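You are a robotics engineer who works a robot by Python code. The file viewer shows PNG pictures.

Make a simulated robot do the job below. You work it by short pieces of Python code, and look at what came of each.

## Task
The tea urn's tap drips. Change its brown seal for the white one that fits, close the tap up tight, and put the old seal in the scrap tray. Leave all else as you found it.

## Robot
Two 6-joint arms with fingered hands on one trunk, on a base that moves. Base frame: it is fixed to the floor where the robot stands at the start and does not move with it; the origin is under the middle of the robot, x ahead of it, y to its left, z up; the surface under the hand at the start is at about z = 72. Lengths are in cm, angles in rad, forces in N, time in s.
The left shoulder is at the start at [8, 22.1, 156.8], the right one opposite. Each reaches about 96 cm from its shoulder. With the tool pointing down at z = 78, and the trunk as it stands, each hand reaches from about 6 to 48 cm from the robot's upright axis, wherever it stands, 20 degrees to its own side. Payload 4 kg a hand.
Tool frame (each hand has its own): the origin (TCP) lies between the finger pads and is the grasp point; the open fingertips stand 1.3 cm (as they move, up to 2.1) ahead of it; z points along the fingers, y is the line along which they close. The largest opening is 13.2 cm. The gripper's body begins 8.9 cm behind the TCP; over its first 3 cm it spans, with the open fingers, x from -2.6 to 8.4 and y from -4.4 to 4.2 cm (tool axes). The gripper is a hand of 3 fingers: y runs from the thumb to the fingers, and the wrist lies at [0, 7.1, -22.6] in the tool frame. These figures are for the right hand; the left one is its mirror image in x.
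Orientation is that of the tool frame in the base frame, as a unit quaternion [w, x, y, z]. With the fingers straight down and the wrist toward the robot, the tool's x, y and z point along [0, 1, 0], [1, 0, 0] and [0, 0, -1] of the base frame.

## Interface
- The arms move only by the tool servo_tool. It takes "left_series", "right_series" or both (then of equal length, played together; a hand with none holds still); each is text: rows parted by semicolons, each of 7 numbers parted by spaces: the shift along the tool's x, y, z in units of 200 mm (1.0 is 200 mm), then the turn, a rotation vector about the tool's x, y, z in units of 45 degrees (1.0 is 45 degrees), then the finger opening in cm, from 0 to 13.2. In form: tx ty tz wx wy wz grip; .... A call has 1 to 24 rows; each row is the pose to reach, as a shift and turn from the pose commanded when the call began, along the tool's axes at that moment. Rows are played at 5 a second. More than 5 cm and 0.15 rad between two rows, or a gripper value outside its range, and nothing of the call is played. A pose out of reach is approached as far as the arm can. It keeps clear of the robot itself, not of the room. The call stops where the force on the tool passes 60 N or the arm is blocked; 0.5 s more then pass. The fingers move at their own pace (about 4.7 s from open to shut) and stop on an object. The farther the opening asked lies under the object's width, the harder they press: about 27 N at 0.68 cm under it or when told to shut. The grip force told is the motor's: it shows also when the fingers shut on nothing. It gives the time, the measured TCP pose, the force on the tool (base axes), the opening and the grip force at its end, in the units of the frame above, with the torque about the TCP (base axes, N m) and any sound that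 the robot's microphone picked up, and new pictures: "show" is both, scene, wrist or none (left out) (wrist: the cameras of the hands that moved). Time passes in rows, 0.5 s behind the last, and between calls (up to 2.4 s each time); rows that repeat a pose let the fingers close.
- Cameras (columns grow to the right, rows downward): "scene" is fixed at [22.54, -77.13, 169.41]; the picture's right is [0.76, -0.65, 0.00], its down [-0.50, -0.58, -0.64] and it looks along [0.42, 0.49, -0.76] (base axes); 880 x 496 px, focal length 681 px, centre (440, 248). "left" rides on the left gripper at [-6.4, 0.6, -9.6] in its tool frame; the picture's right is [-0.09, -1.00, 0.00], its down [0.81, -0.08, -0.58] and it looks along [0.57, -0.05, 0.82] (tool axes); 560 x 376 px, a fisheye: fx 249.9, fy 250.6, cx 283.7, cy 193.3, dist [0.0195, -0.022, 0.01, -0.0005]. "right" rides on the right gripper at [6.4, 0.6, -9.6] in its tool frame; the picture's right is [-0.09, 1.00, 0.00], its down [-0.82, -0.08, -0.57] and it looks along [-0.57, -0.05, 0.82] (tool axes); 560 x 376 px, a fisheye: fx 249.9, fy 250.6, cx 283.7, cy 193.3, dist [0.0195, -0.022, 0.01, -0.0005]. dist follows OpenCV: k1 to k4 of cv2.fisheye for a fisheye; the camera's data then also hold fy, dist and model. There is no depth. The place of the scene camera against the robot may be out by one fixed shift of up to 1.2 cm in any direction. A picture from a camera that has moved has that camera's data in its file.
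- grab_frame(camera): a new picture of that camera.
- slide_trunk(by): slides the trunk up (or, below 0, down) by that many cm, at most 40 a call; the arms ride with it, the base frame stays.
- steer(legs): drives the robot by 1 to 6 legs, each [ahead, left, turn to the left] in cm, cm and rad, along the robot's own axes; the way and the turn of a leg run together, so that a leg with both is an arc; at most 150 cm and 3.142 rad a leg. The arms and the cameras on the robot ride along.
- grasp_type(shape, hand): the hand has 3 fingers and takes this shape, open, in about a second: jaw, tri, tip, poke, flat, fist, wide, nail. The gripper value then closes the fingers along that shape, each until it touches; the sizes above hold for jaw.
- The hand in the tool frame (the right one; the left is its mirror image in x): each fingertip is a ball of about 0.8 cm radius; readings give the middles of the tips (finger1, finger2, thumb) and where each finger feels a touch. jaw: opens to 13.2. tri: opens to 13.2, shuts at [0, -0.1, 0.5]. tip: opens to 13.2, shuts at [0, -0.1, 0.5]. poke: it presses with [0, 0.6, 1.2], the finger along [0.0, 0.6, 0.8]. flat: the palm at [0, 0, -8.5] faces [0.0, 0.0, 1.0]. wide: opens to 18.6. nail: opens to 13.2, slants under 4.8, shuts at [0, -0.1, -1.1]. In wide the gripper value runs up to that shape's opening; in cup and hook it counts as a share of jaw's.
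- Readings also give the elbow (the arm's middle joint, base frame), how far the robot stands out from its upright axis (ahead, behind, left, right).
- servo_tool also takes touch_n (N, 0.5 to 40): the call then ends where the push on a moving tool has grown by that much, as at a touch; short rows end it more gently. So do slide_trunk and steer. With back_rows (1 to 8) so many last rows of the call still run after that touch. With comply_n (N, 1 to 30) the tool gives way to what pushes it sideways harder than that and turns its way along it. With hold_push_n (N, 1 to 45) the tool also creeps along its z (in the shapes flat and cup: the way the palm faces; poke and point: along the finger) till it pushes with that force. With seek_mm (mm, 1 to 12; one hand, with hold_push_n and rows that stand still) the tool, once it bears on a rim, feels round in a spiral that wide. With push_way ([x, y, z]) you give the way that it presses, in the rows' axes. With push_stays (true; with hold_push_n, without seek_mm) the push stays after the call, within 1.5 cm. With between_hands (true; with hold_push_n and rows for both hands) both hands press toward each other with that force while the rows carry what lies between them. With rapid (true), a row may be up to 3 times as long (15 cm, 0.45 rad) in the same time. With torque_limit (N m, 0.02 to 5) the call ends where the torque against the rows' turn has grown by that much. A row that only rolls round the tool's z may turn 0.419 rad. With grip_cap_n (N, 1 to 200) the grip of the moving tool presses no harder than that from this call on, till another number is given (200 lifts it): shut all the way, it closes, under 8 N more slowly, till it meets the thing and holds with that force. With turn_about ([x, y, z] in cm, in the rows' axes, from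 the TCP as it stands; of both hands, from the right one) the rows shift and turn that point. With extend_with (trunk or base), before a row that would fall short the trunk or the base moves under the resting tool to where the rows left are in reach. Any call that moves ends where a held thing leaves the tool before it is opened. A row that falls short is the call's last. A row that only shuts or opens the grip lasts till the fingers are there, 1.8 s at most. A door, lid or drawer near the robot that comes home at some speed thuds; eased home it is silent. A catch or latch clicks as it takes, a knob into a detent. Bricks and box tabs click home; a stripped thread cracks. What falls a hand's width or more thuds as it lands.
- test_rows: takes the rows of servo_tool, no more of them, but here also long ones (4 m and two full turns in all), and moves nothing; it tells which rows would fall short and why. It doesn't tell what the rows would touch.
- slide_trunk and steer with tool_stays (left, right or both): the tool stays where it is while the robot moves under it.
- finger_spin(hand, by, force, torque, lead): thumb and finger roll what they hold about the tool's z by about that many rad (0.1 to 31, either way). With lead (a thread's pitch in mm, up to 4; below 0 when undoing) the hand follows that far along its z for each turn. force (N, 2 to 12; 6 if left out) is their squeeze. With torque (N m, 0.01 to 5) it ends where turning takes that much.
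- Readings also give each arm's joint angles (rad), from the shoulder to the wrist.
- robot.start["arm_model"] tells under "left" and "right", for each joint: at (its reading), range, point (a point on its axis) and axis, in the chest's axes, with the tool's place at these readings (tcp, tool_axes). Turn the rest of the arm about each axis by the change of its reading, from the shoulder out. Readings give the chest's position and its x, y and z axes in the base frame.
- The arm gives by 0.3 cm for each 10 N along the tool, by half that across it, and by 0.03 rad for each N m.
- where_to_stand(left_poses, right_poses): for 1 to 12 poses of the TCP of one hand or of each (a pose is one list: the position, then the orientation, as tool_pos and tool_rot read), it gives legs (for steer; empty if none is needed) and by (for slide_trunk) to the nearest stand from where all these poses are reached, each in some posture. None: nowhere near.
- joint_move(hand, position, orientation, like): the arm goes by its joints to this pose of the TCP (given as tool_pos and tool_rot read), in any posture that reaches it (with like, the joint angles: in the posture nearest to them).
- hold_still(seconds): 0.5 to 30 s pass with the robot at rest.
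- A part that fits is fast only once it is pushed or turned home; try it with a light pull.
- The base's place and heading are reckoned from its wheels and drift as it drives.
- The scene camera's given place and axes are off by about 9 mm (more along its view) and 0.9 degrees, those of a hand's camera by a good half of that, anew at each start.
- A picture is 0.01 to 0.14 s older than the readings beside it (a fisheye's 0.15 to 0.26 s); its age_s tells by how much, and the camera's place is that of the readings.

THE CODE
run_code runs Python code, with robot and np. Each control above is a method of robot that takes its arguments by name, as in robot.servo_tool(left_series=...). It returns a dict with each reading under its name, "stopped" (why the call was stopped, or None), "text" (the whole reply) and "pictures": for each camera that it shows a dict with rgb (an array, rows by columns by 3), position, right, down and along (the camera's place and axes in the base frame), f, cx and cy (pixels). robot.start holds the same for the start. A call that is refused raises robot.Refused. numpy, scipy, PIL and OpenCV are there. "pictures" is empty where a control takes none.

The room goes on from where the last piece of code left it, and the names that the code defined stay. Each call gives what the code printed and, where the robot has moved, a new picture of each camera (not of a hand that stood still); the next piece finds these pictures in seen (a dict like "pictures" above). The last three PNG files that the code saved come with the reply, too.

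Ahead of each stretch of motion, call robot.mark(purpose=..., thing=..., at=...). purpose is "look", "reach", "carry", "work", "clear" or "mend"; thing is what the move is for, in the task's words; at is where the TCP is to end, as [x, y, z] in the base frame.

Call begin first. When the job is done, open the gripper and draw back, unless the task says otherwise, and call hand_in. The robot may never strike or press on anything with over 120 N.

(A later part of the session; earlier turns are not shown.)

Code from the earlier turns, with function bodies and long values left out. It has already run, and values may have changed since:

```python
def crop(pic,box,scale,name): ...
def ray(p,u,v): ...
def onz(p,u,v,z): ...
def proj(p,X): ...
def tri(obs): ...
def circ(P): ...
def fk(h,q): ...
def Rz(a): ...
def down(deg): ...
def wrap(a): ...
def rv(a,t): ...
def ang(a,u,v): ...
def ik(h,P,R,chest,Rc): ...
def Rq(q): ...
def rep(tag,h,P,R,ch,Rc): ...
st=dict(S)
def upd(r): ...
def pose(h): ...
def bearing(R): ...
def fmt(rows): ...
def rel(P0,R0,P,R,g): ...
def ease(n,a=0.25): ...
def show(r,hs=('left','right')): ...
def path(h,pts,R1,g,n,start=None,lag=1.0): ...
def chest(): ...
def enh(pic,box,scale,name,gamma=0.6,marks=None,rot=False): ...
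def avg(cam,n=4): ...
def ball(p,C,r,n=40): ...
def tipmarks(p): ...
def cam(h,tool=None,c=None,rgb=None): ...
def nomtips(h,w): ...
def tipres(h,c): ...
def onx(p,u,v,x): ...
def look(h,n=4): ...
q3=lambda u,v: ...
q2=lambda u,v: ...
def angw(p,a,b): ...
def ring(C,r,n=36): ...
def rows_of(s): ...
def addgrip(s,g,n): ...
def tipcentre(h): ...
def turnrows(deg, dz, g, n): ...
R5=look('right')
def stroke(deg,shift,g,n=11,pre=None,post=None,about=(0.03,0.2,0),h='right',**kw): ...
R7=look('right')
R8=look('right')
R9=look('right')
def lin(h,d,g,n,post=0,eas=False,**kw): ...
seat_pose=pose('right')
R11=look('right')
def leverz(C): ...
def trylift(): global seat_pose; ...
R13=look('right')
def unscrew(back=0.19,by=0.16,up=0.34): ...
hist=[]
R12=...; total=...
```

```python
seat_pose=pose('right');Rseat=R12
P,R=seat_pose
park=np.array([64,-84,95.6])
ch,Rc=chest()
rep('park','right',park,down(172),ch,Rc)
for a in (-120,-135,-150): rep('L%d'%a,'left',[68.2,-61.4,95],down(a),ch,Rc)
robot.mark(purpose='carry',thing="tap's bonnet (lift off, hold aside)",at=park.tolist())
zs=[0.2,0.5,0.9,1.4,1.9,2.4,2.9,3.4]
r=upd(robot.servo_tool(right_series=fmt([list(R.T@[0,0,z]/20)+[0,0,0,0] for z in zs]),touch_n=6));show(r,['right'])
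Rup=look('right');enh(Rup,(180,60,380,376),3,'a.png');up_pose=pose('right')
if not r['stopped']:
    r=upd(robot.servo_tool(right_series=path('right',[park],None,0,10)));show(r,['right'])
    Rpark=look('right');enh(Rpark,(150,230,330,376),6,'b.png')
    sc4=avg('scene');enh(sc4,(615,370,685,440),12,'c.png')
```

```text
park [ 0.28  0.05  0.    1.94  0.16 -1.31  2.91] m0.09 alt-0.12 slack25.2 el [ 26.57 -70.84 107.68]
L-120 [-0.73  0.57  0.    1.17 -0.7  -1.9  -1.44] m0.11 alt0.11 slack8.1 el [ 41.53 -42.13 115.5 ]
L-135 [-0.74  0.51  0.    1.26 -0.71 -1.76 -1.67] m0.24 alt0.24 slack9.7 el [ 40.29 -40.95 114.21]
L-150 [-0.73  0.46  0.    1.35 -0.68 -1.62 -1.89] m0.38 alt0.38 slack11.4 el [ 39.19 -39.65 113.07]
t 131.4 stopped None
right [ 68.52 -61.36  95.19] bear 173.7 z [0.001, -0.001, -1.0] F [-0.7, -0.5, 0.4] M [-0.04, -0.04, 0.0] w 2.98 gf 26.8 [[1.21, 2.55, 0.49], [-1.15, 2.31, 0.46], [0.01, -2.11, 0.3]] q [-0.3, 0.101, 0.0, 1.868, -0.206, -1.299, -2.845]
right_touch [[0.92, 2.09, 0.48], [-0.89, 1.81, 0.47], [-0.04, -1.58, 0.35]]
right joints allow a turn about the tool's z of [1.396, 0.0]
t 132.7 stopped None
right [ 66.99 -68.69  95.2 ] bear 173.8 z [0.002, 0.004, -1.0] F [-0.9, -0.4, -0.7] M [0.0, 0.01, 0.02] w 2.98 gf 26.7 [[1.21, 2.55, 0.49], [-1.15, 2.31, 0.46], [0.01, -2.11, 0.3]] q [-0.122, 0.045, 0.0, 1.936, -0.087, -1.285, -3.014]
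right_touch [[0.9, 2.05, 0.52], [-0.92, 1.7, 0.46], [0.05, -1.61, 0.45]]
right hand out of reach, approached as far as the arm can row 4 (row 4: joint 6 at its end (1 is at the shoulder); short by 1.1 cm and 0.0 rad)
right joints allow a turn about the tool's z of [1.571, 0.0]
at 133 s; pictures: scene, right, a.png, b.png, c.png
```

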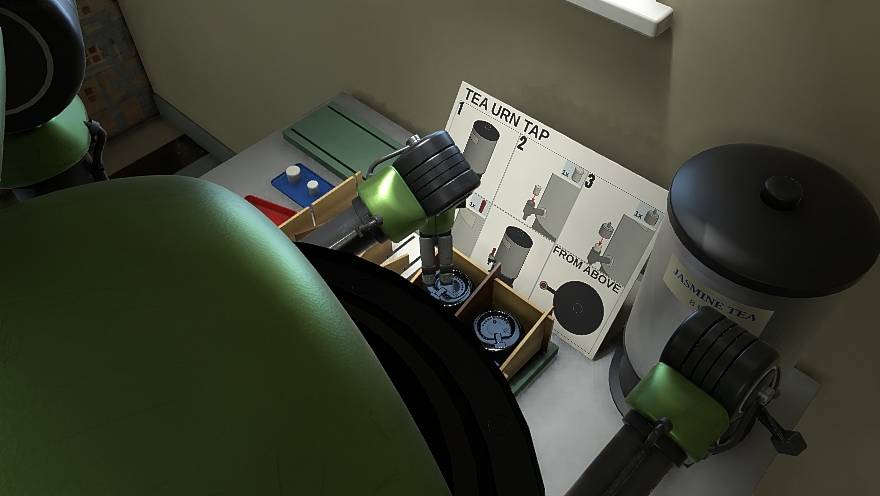

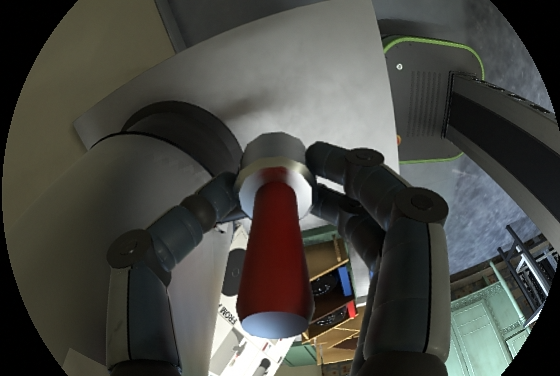

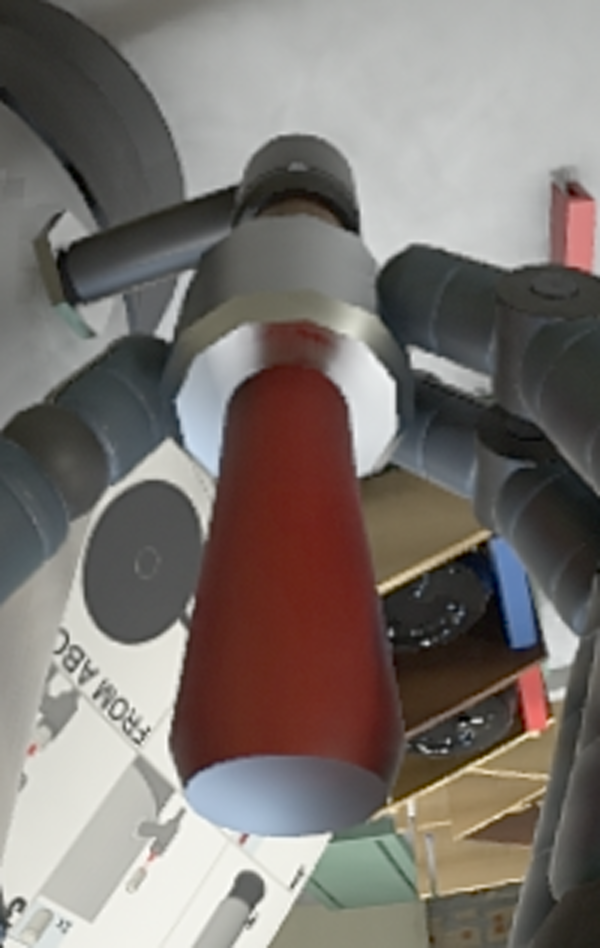

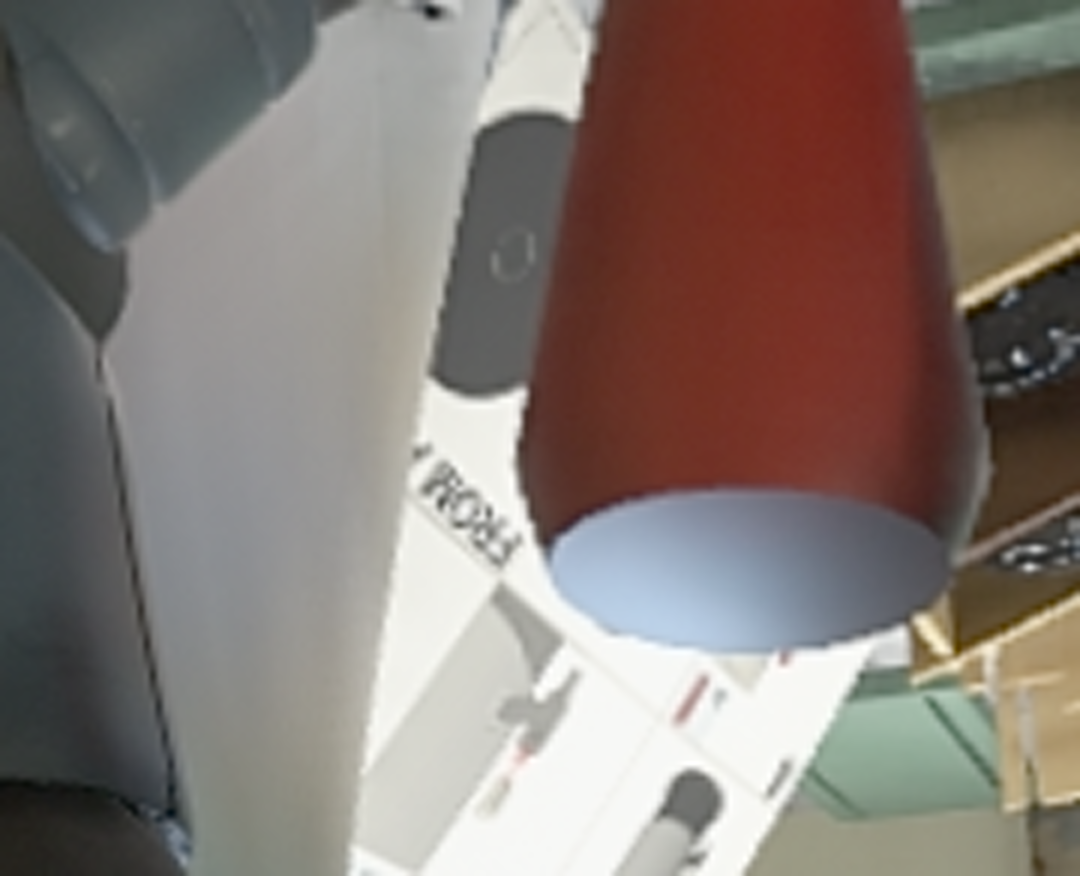

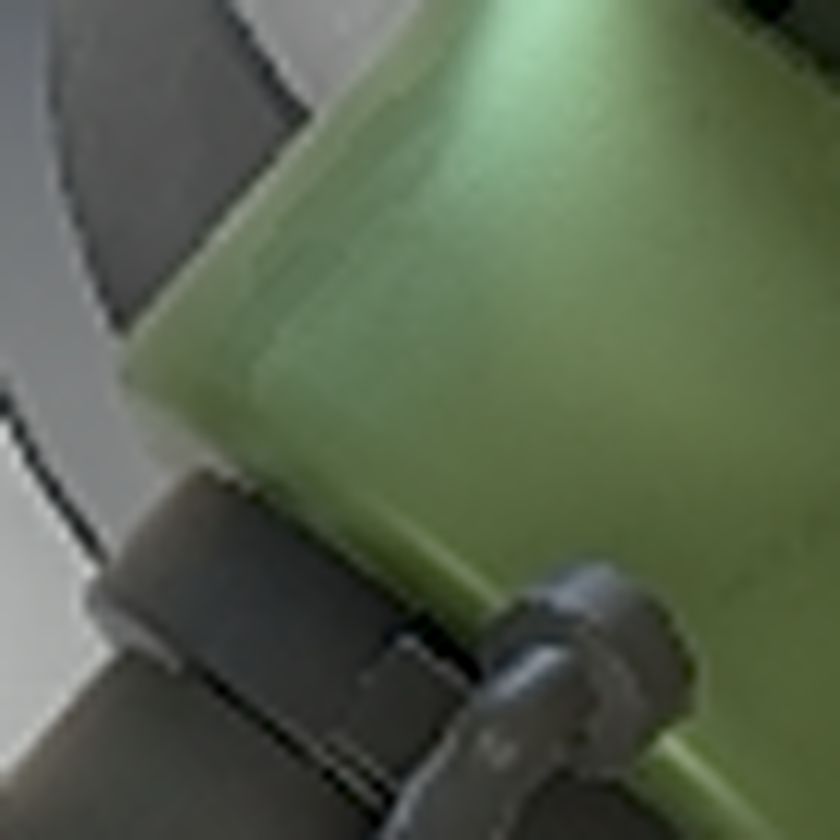

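```python
park=np.array([60,-87,95])
rs=path('right',[park],down(143),0,13);ls=path('left',[[65.0,-56.5,94.5]],down(-135),4.2,13)
t=robot.test_rows(left_series=ls,right_series=rs)['text'];print(t)
rep('park','right',park,down(143),*chest());rep('park','right',park,down(143),chest()[0]-[0,0,8],chest()[1])
if 'every row is in reach' in t:
    robot.mark(purpose='reach',thing='brown seal',at=[68.2,-61.4,91.2])
    r=upd(robot.servo_tool(left_series=ls,right_series=rs));show(r)
    Rpark=look('right');enh(Rpark,(290,250,390,376),8,'b.png')
    L3=look('left');enh(L3,(190,130,400,300),5,'a.png')
    sc4=avg('scene');enh(sc4,(615,370,685,440),12,'c.png')
```

```text
every row is in reach
left fingertips at the last pose, as now bent (base frame): [[61.8, -58.2, 94.1], [63.4, -59.9, 94.1], [67.6, -54.0, 94.2]]
right fingertips at the last pose, as now bent (base frame): [[57.3, -86.2, 94.6], [58.9, -84.5, 94.6], [61.6, -88.1, 94.7]]
park [ 0.3  -0.02  0.    2.   -0.16 -1.3  -2.91] m0.09 alt-0.11 slack26.8 el [ 24.07 -69.97 107.38]
park [ 0.3   0.07  0.    2.15 -0.16 -1.54 -2.95] m0.06 alt-0.12 slack31.2 el [ 27.18 -71.28  99.82]
t 136.5 stopped None
left [ 65.18 -56.67  94.65] bear -134.8 z [0.001, -0.003, -1.0] F [0.6, -0.8, -0.3] M [0.0, -0.03, 0.0] w 4.17 gf 0.1 [[-1.2, 2.85, 0.58], [1.18, 2.88, 0.45], [0.05, -3.02, 0.41]] q [-0.723, 0.344, 0.0, 1.524, -0.726, -1.82, -1.731]
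right [ 59.93 -86.81  95.04] bear 142.8 z [0.007, -0.005, -1.0] F [-0.5, -0.8, -0.3] M [0.0, 0.03, 0.02] w 2.98 gf 27.3 [[1.21, 2.55, 0.49], [-1.15, 2.31, 0.46], [-0.02, -2.11, 0.37]] q [0.295, -0.037, 0.0, 2.025, -0.171, -1.3, -2.899]
right_touch [[0.96, 2.11, 0.54], [-0.93, 1.78, 0.45], [0.03, -1.52, 0.35]]
left joints allow a turn about the tool's z of [1.222, -0.349]
right joints allow a turn about the tool's z of [1.396, 0.0]
at 137 s; pictures: scene, right, left, b.png, a.png, c.png
```

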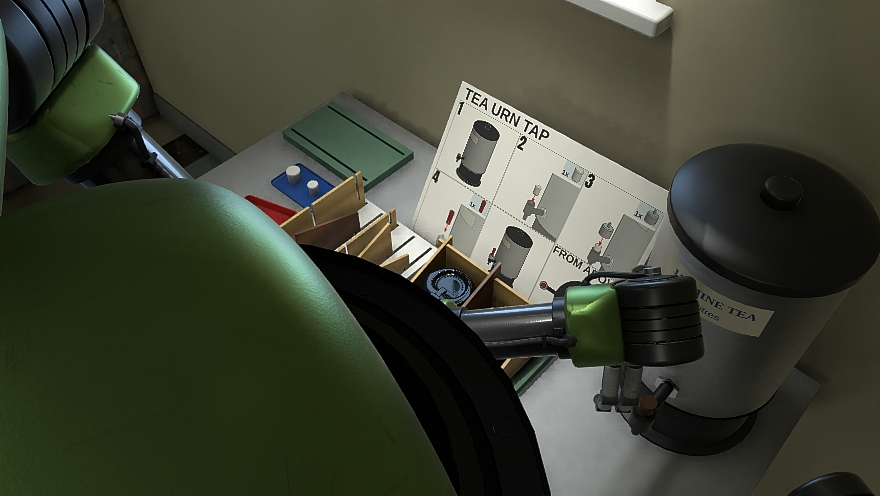

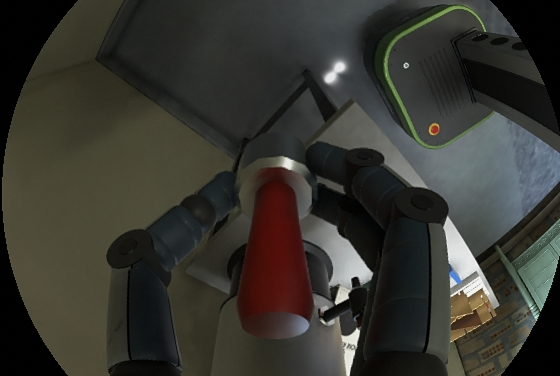

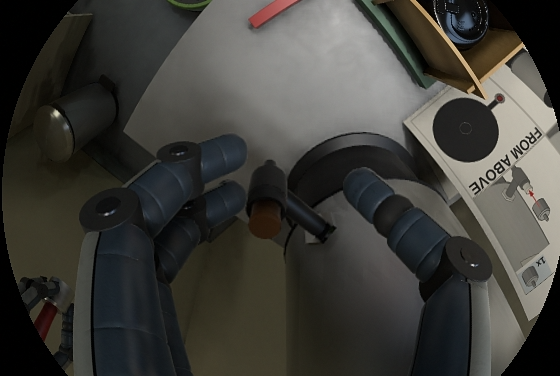

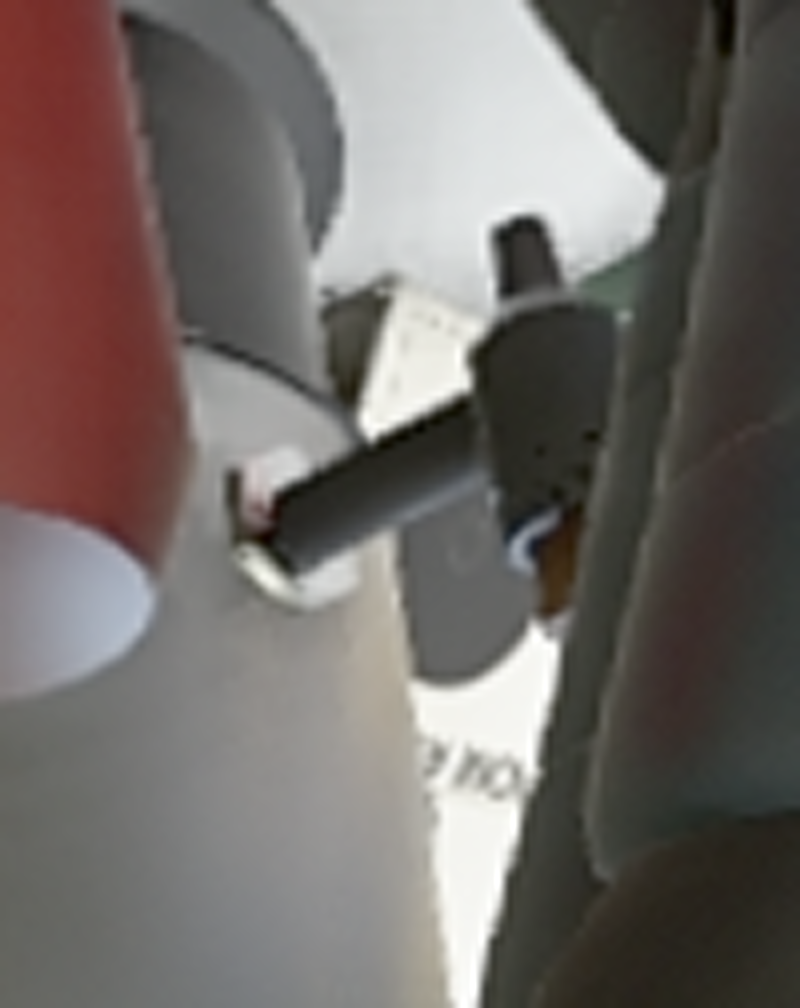

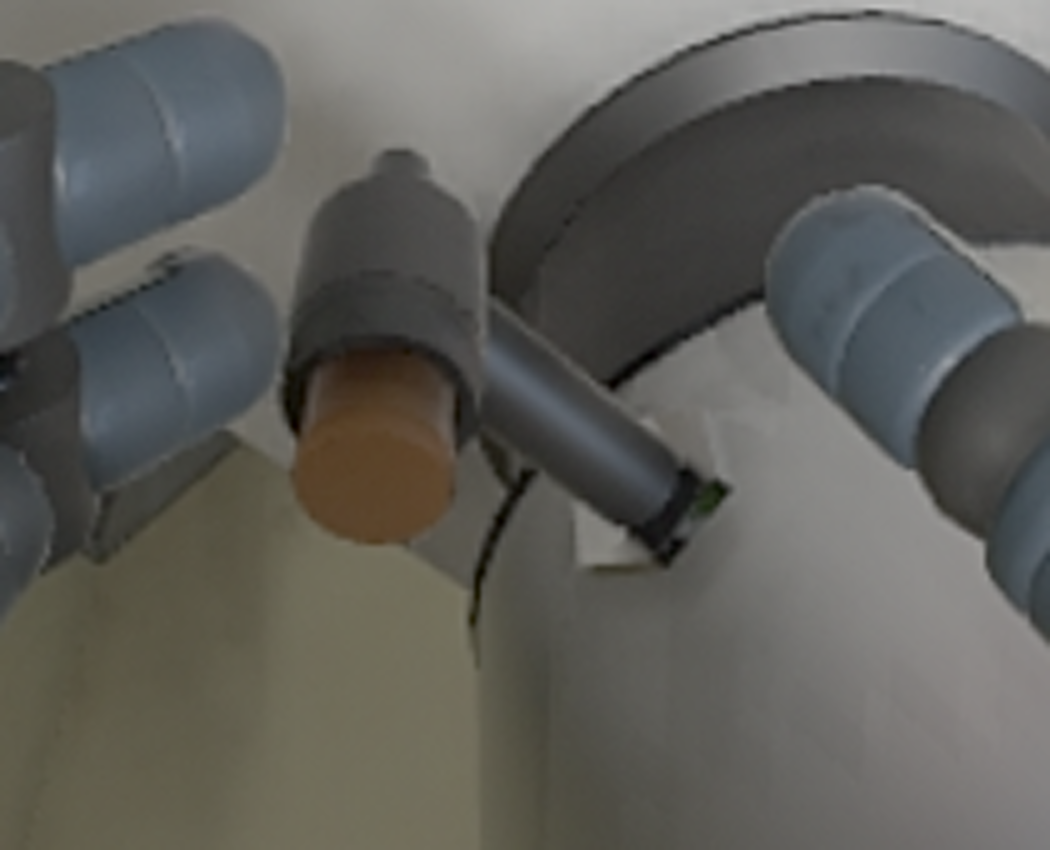

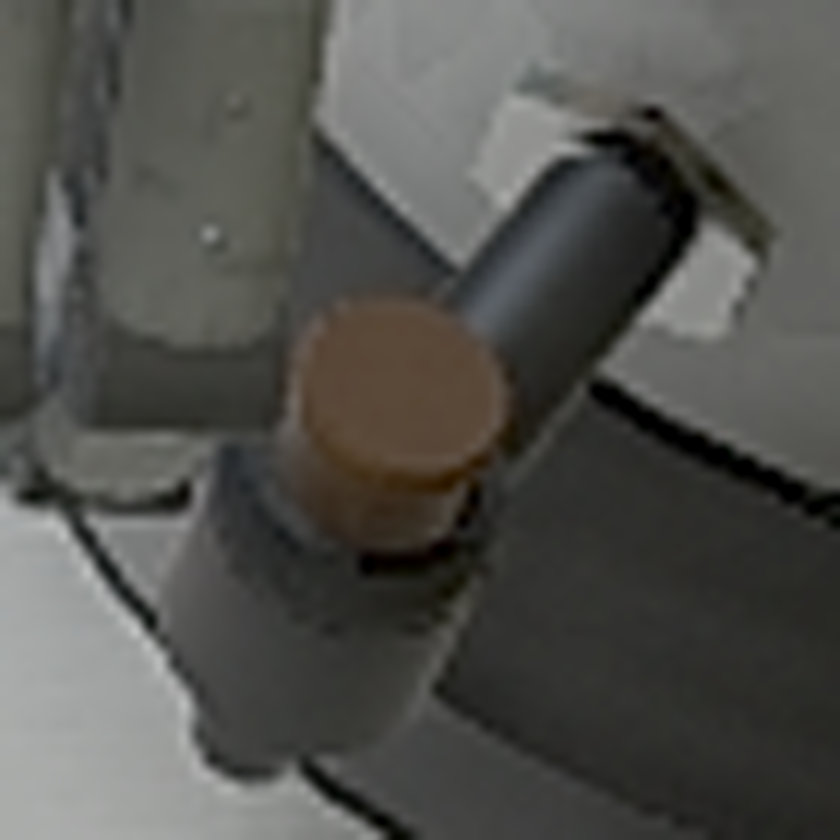

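```python
ql=lambda u,v:(190+u/5,130+v/5)
def onaxis(p,u,v,A):
    o,d=ray(p,u,v);t=(np.array(A)[:2]-o[:2])@d[:2]/(d[:2]@d[:2]);return o+d*t
A=[68.15,-61.36]
X=onaxis(L3,*ql(375,484),A);print('seal top',X,'dia',2*np.sin(angw(L3,ql(294,478),ql(456,484))/2)*np.linalg.norm(X-L3['position']))
Y=onaxis(L3,*ql(381,410),A);print('body top',Y,'dia',2*np.sin(angw(L3,ql(281,398),ql(482,410))/2)*np.linalg.norm(Y-L3['position']),'seal shaft',2*np.sin(angw(L3,ql(306,398),ql(455,406))/2)*np.linalg.norm(Y-L3['position']))
print('spout',onaxis(L3,*ql(401,172),A),onaxis(Rpark,290+520/8,250+232/8,A),tri([(L3,*ql(401,172)),(Rpark,290+520/8,250+232/8)]))
P,R=L3['tool']
mk=np.vstack([proj(L3,ring(X,1.08)),proj(L3,ring(Y,1.42))]+[ball(L3,P+R@t,0.8) for t in L3['raw']['tips']])
enh(L3,(190,130,400,260),6,'a.png',marks=mk)
```

```text
seal top [ 68.17 -61.34  91.44] dia 2.1019648044664567
body top [ 68.16 -61.35  89.94] dia 2.7966692948041696 seal shaft 2.0736615254393955
spout [ 68.14 -61.37  83.13] [ 67.91 -61.26  83.28] (array([ 67.98, -61.27,  83.31]), [0.08, 0.08])
at 137 s; pictures: a.png
```

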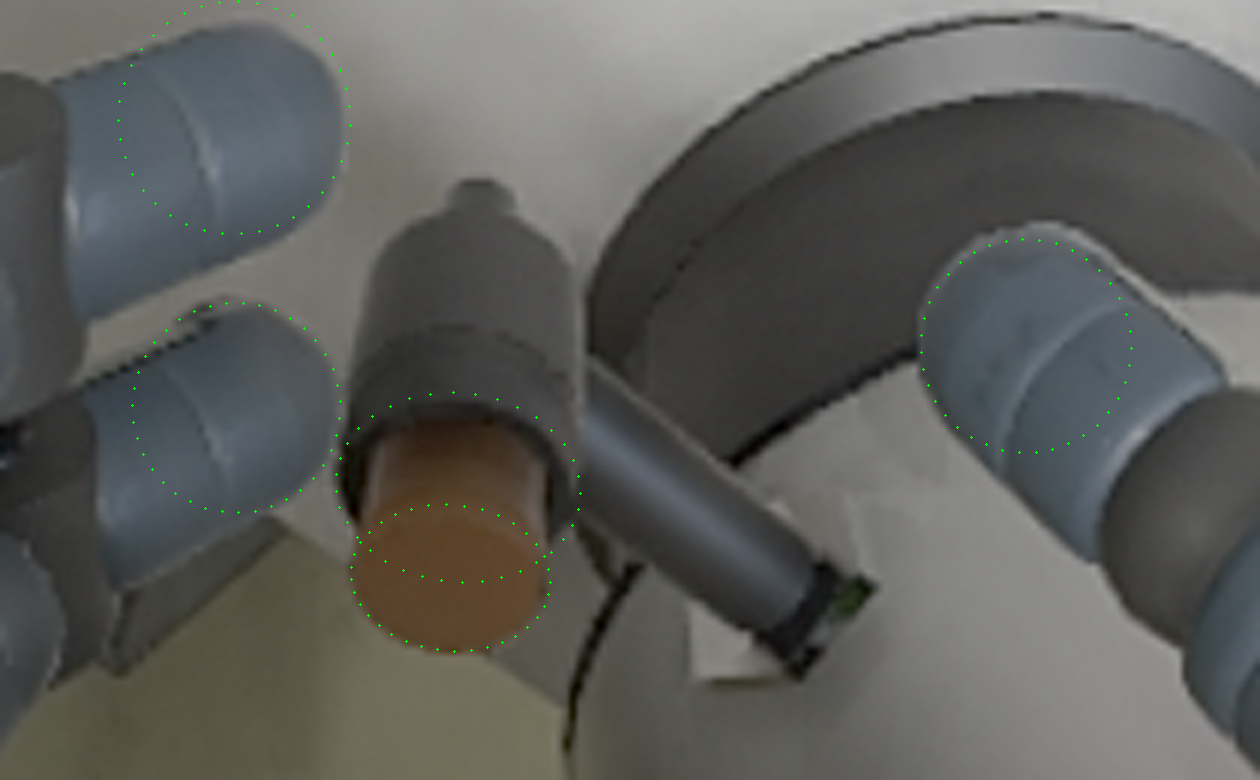

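```python
RL=down(-135);G=np.array([68.15,-61.35,91.25])-RL@[0,0.25,0]
robot.mark(purpose='reach',thing='brown seal',at=G.tolist())
r=upd(robot.servo_tool(left_series=path('left',[G+[-0.5,0.6,1.5],G],RL,3.4,7)));show(r,['left'])
L4=look('left');enh(L4,(200,110,380,260),6,'a.png',marks=np.vstack([proj(L4,ring(X,1.05)),proj(L4,ring(Y,1.4))]))
```

```text
t 138.5 stopped None
left [ 68.18 -61.1   91.16] bear -135.4 z [0.0, -0.0, -1.0] F [-0.6, 0.8, -0.3] M [0.01, 0.03, 0.02] w 3.39 gf 0.0 [[-1.2, 2.52, 0.46], [1.2, 2.48, 0.46], [-0.08, -2.5, 0.49]] q [-0.738, 0.485, 0.0, 1.206, -0.705, -1.693, -1.611]
right_touch [[0.87, 2.12, 0.41], [-0.92, 1.8, 0.56], [-0.02, -1.63, 0.46]]
left joints allow a turn about the tool's z of [1.396, -0.698]
at 138 s; pictures: scene, left, a.png
```

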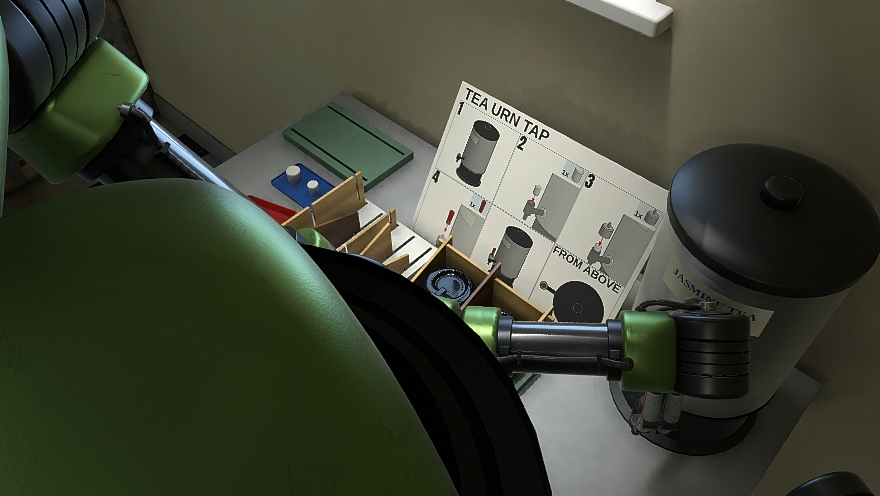

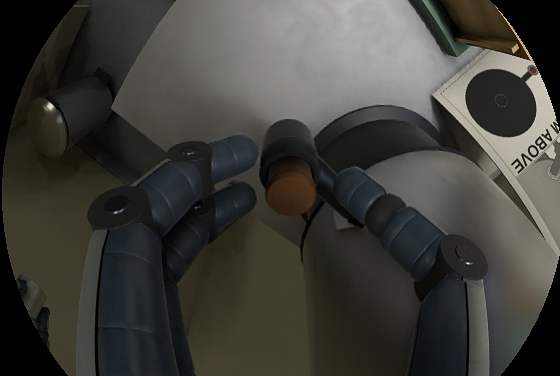

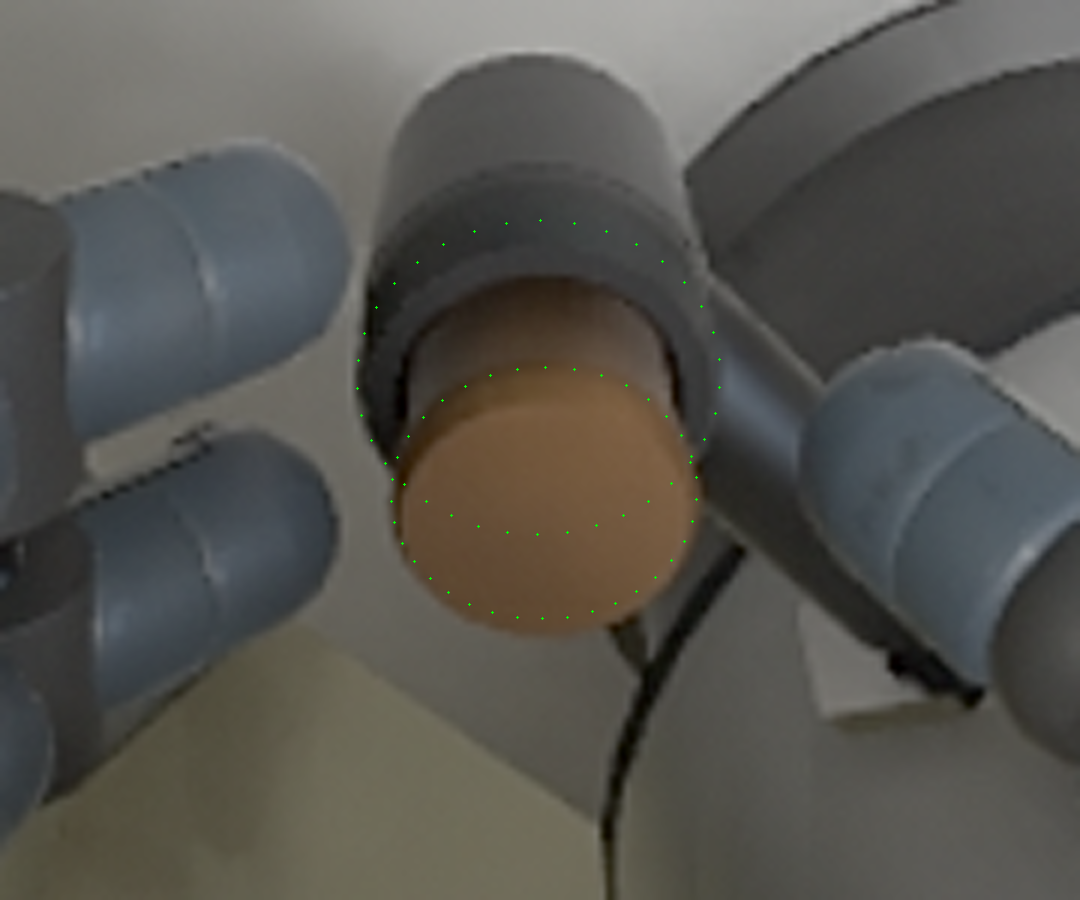

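```python
row=[0.12/20,0,-0.12/20,0,0,0]
r=upd(robot.servo_tool(left_series=fmt([row+[2.9],row+[0],row+[0],row+[0]]),grip_cap_n=14));show(r,['left'])
c,rr=tipcentre('left');P,R=pose('left');print(c,rr,P+R@np.r_[c,0])
L5=look('left');enh(L5,(200,110,380,260),6,'a.png');sealpose=pose('left')
```

```text
t 140.5 stopped None
left [ 68.3  -61.09  91.22] bear -135.4 z [0.001, -0.003, -1.0] F [0.1, 0.4, 1.1] M [0.01, -0.01, 0.01] w 1.36 gf 9.6 [[-1.14, 1.17, 0.55], [1.22, 1.36, 0.58], [-0.05, -1.42, 0.28]] q [-0.738, 0.49, 0.0, 1.201, -0.705, -1.691, -1.609]
left_mean force [-0.34, -0.39, 0.37]
left_touch [[-0.68, 0.81, 0.41], [0.79, 0.99, 0.54], [-0.01, -0.77, 0.3]]
right_mean force [0.16, -0.45, -0.15]
right_touch [[0.92, 2.15, 0.53], [-0.88, 1.83, 0.49], [0.09, -1.62, 0.41]]
left joints allow a turn about the tool's z of [1.396, -0.698]
[0.13 0.18] 1.6088477296837254 [ 68.26 -61.31  91.22]
at 141 s; pictures: scene, left, a.png
```

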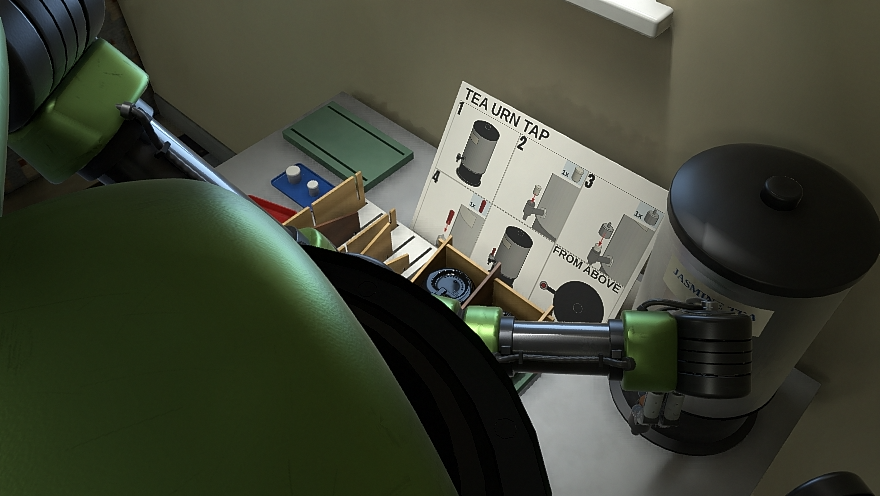

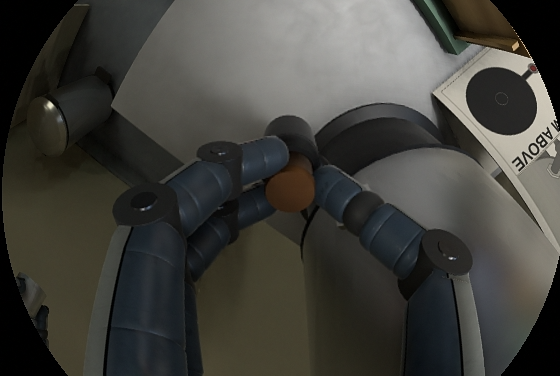

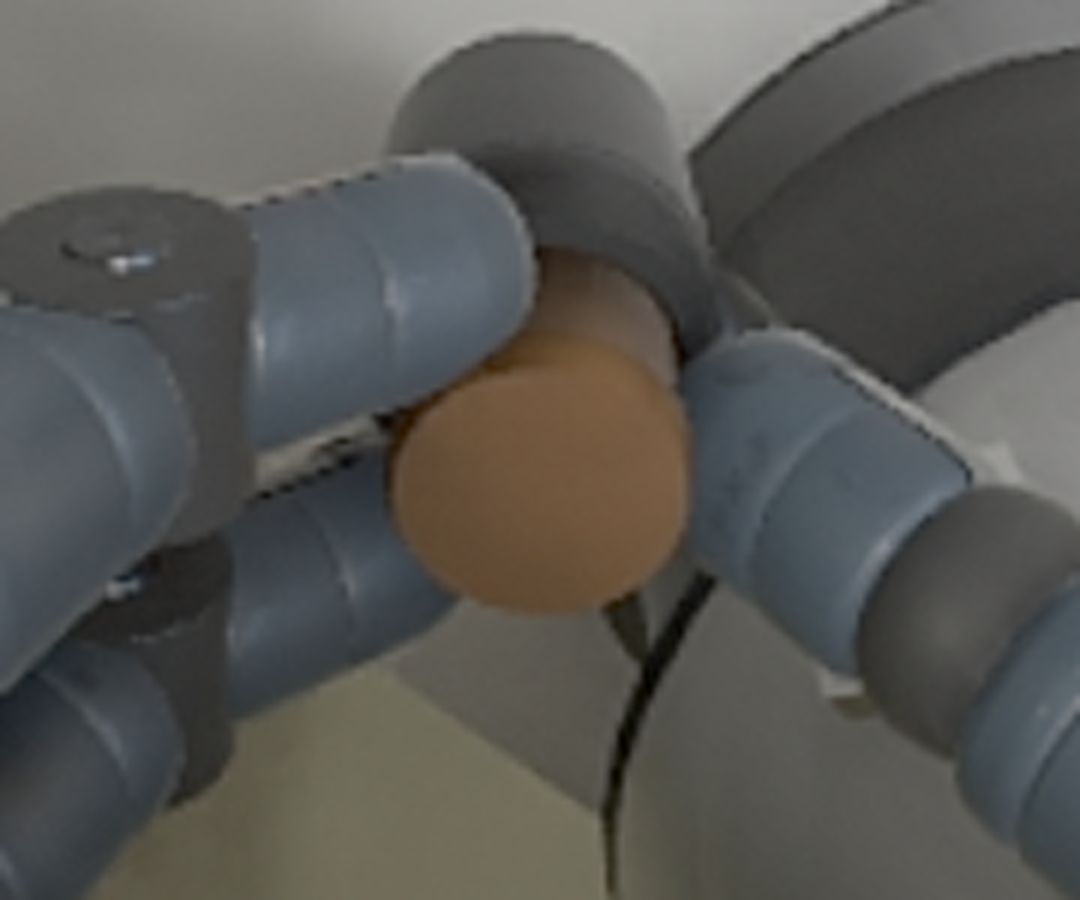

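```python
robot.mark(purpose='work',thing='brown seal (pull out)',at=[68.3,-61.1,94.5])
zs=[0.1,0.25,0.45,0.7,1.0,1.4,1.9,2.6,3.3]
r=upd(robot.servo_tool(left_series=fmt([[0,0,-z/20,0,0,0,0] for z in zs]),touch_n=18));show(r,['left'])
L6=look('left');enh(L6,(200,80,380,230),6,'a.png')
Rp2=look('right');enh(Rp2,(290,250,390,376),8,'b.png')
```

```text
t 143.0 stopped None
left [ 68.4  -61.24  94.44] bear -135.4 z [0.002, -0.001, -1.0] F [-1.4, -0.1, -1.5] M [0.03, -0.06, 0.0] w 1.35 gf 9.4 [[-1.14, 1.17, 0.55], [1.22, 1.36, 0.58], [-0.05, -1.42, 0.28]] q [-0.737, 0.497, 0.0, 1.285, -0.714, -1.759, -1.67]
left_touch [[-0.71, 0.83, 0.46], [0.81, 0.98, 0.5], [-0.01, -0.87, 0.29]]
right_touch [[0.94, 2.04, 0.43], [-0.9, 1.73, 0.52], [-0.01, -1.63, 0.45]]
left joints allow a turn about the tool's z of [1.222, -0.349]
at 143 s; pictures: scene, left, a.png, b.png
```

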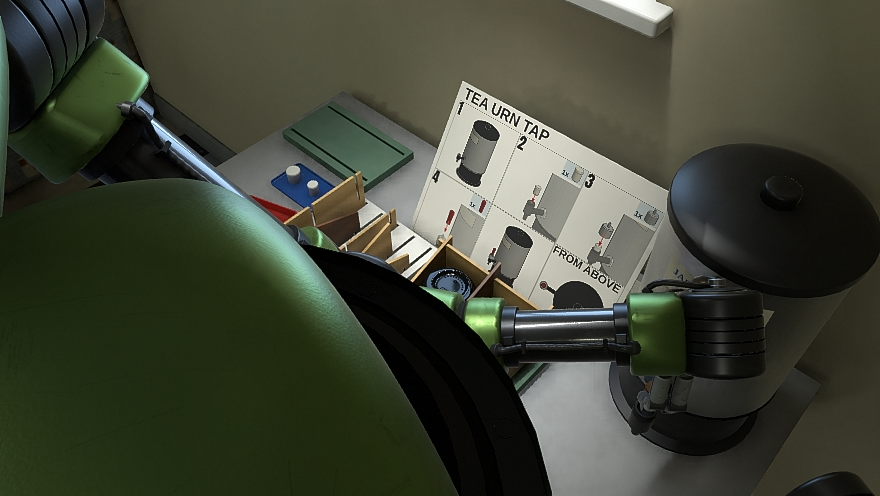

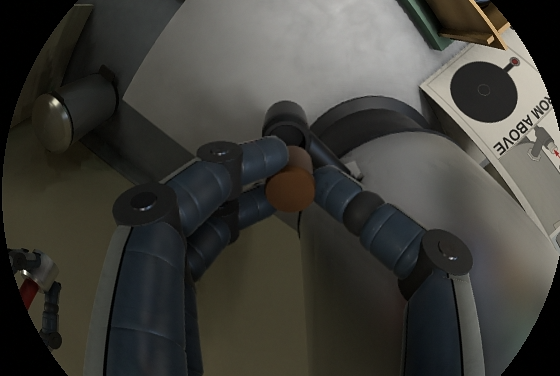

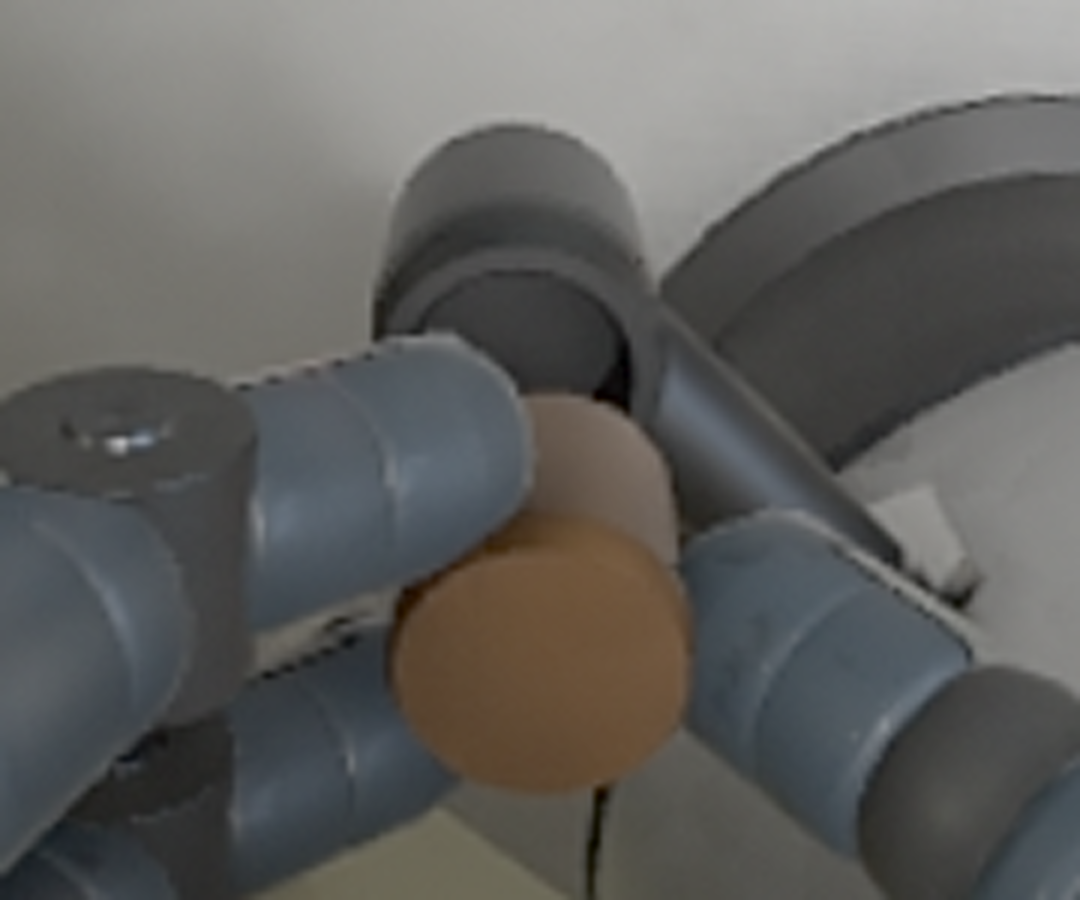

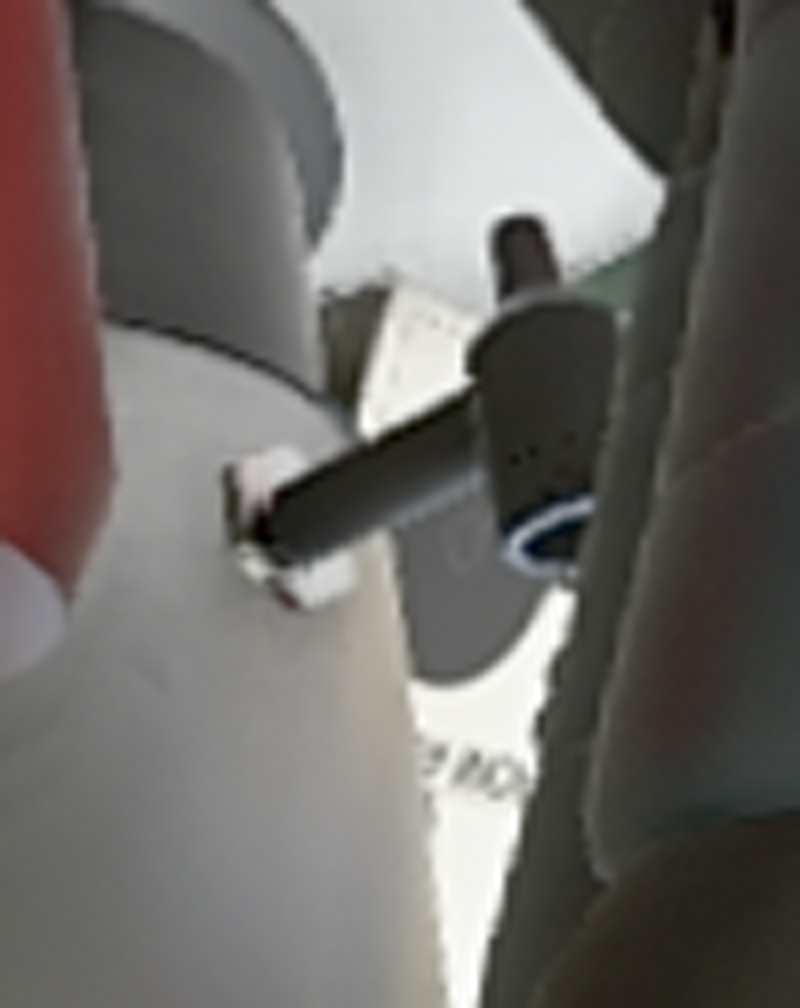

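```python
show(r,['right'])
ims=[C['rgb'][100:376,190:370] for C in (hist[0][1],Rup,Rpark,Rp2)]
enh(np.hstack(ims),(0,0,720,276),2,'a.png')
enh(np.hstack([L3['rgb'][240:376,0:100],L6['rgb'][240:376,0:100]]),(0,0,200,136),6,'b.png')
```

```text
t 143.0 stopped None
right [ 59.93 -86.8   95.04] bear 142.8 z [0.007, -0.005, -1.0] F [0.4, -0.6, -0.3] M [-0.02, -0.01, 0.0] w 2.96 gf 19.3 [[1.25, 2.33, 0.52], [-1.24, 2.2, 0.5], [-0.01, -2.31, 0.33]] q [0.295, -0.037, 0.0, 2.026, -0.171, -1.3, -2.899]
left_touch [[-0.71, 0.83, 0.46], [0.81, 0.98, 0.5], [-0.01, -0.87, 0.29]]
right_touch [[0.94, 2.04, 0.43], [-0.9, 1.73, 0.52], [-0.01, -1.63, 0.45]]
left joints allow a turn about the tool's z of [1.222, -0.349]
at 143 s; pictures: a.png, b.png
```

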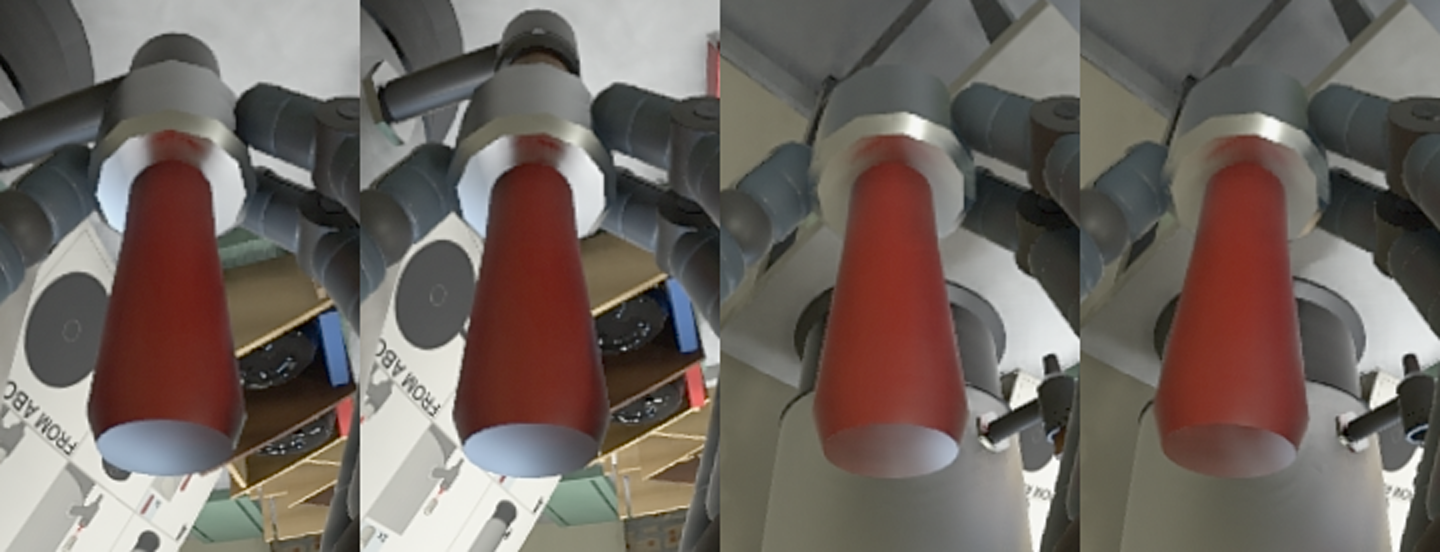

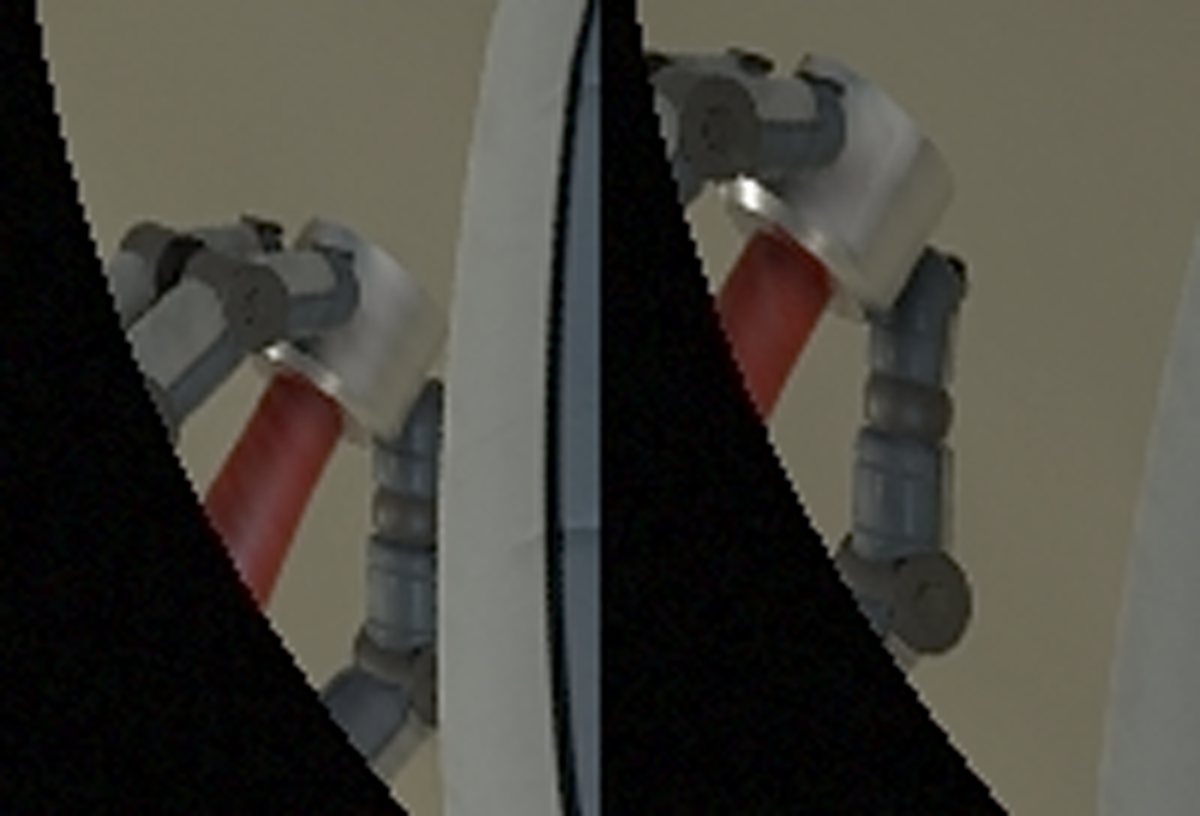

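```python
L1=cam('left',(np.array([43.77,22.02,95.21]),down(-120.1)))
print('small',onz(L1,302.5,235.8,75.2),'big',onz(L1,335.8,220.8,75.2))
print('red',[onz(L1,u,v,74) for u,v in [(269,120),(316,161),(264,214),(219,178)]])
print('blue',[onz(L1,210+u/6,110+v/6,72.7) for u,v in [(380,650),(790,440),(905,640),(520,815)]])
ch,Rc=chest()
for a in (-95,-105,-115,-122):
    rep('spot%d'%a,'left',[58.5,21,74.8],down(a),ch,Rc);rep('small%d'%a,'left',[66,15.5,74.8],down(a),ch,Rc)
ls=path('left',[[61,-40,94],[57.5,-2,91.5],[57.5,17.5,84]],down(-110),0,24)
t=robot.test_rows(left_series=ls)['text'];print(t)
print(np.abs(np.diff(np.array(rows_of(ls))[:,:3],axis=0)).max(),np.linalg.norm(np.diff(np.array(rows_of(ls))[:,:3],axis=0),axis=1).max()*20)
```

```text
small [65.58 14.7  75.2 ] big [64.84 20.61 75.2 ]
red [array([46.62, 18.16, 74.  ]), array([54.47, 21.35, 74.  ]), array([59.74, 10.67, 74.  ]), array([51.12,  7.85, 74.  ])]
blue [array([62.15, 11.06, 72.7 ]), array([60.33, 23.46, 72.7 ]), array([68.21, 24.55, 72.7 ]), array([69.91, 11.94, 72.7 ])]
spot-95 [ 0.98  0.45  0.    0.76 -0.6  -0.7  -2.17] m0.83 alt0.32 slack2.7 el [ 38.28  -9.69 112.86]
small-95 [ 0.8   0.52  0.    0.64 -0.71 -0.77 -1.93] m1.07 alt0.43 slack1.7 el [ 42.46 -10.8  114.3 ]
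spot-105 [ 1.    0.42  0.    0.8  -0.45 -0.62 -2.44] m0.56 alt0.17 slack3.1 el [ 37.42 -10.08 112.35]
small-105 [ 0.82  0.48  0.    0.71 -0.61 -0.68 -2.17] m0.83 alt0.33 slack2.3 el [ 41.25 -11.32 113.44]
spot-115 [ 1.02  0.41  0.    0.83 -0.25 -0.57 -2.76] m0.24 alt-0.03 slack3.4 el [ 36.76 -10.22 112.06]
small-115 [ 0.84  0.45  0.    0.76 -0.45 -0.6  -2.45] m0.55 alt0.17 slack2.7 el [ 40.31 -11.57 112.88]
spot-122 [ 1.04  0.4   0.    0.84 -0.09 -0.55 -3.01] m-0.01 alt-0.19 slack3.5 el [ 36.41 -10.17 111.96]
small-122 [ 0.86  0.44  0.    0.78 -0.31 -0.56 -2.68] m0.33 alt0.03 slack2.9 el [ 39.8  -11.61 112.64]
every row is in reach
left fingertips at the last pose, as now bent (base frame): [[55.7, 16.9, 83.8], [57.9, 15.9, 83.8], [57.8, 18.9, 84.0]]
0.19898000000000005 4.606330865233194
at 143 s; pictures: scene
```

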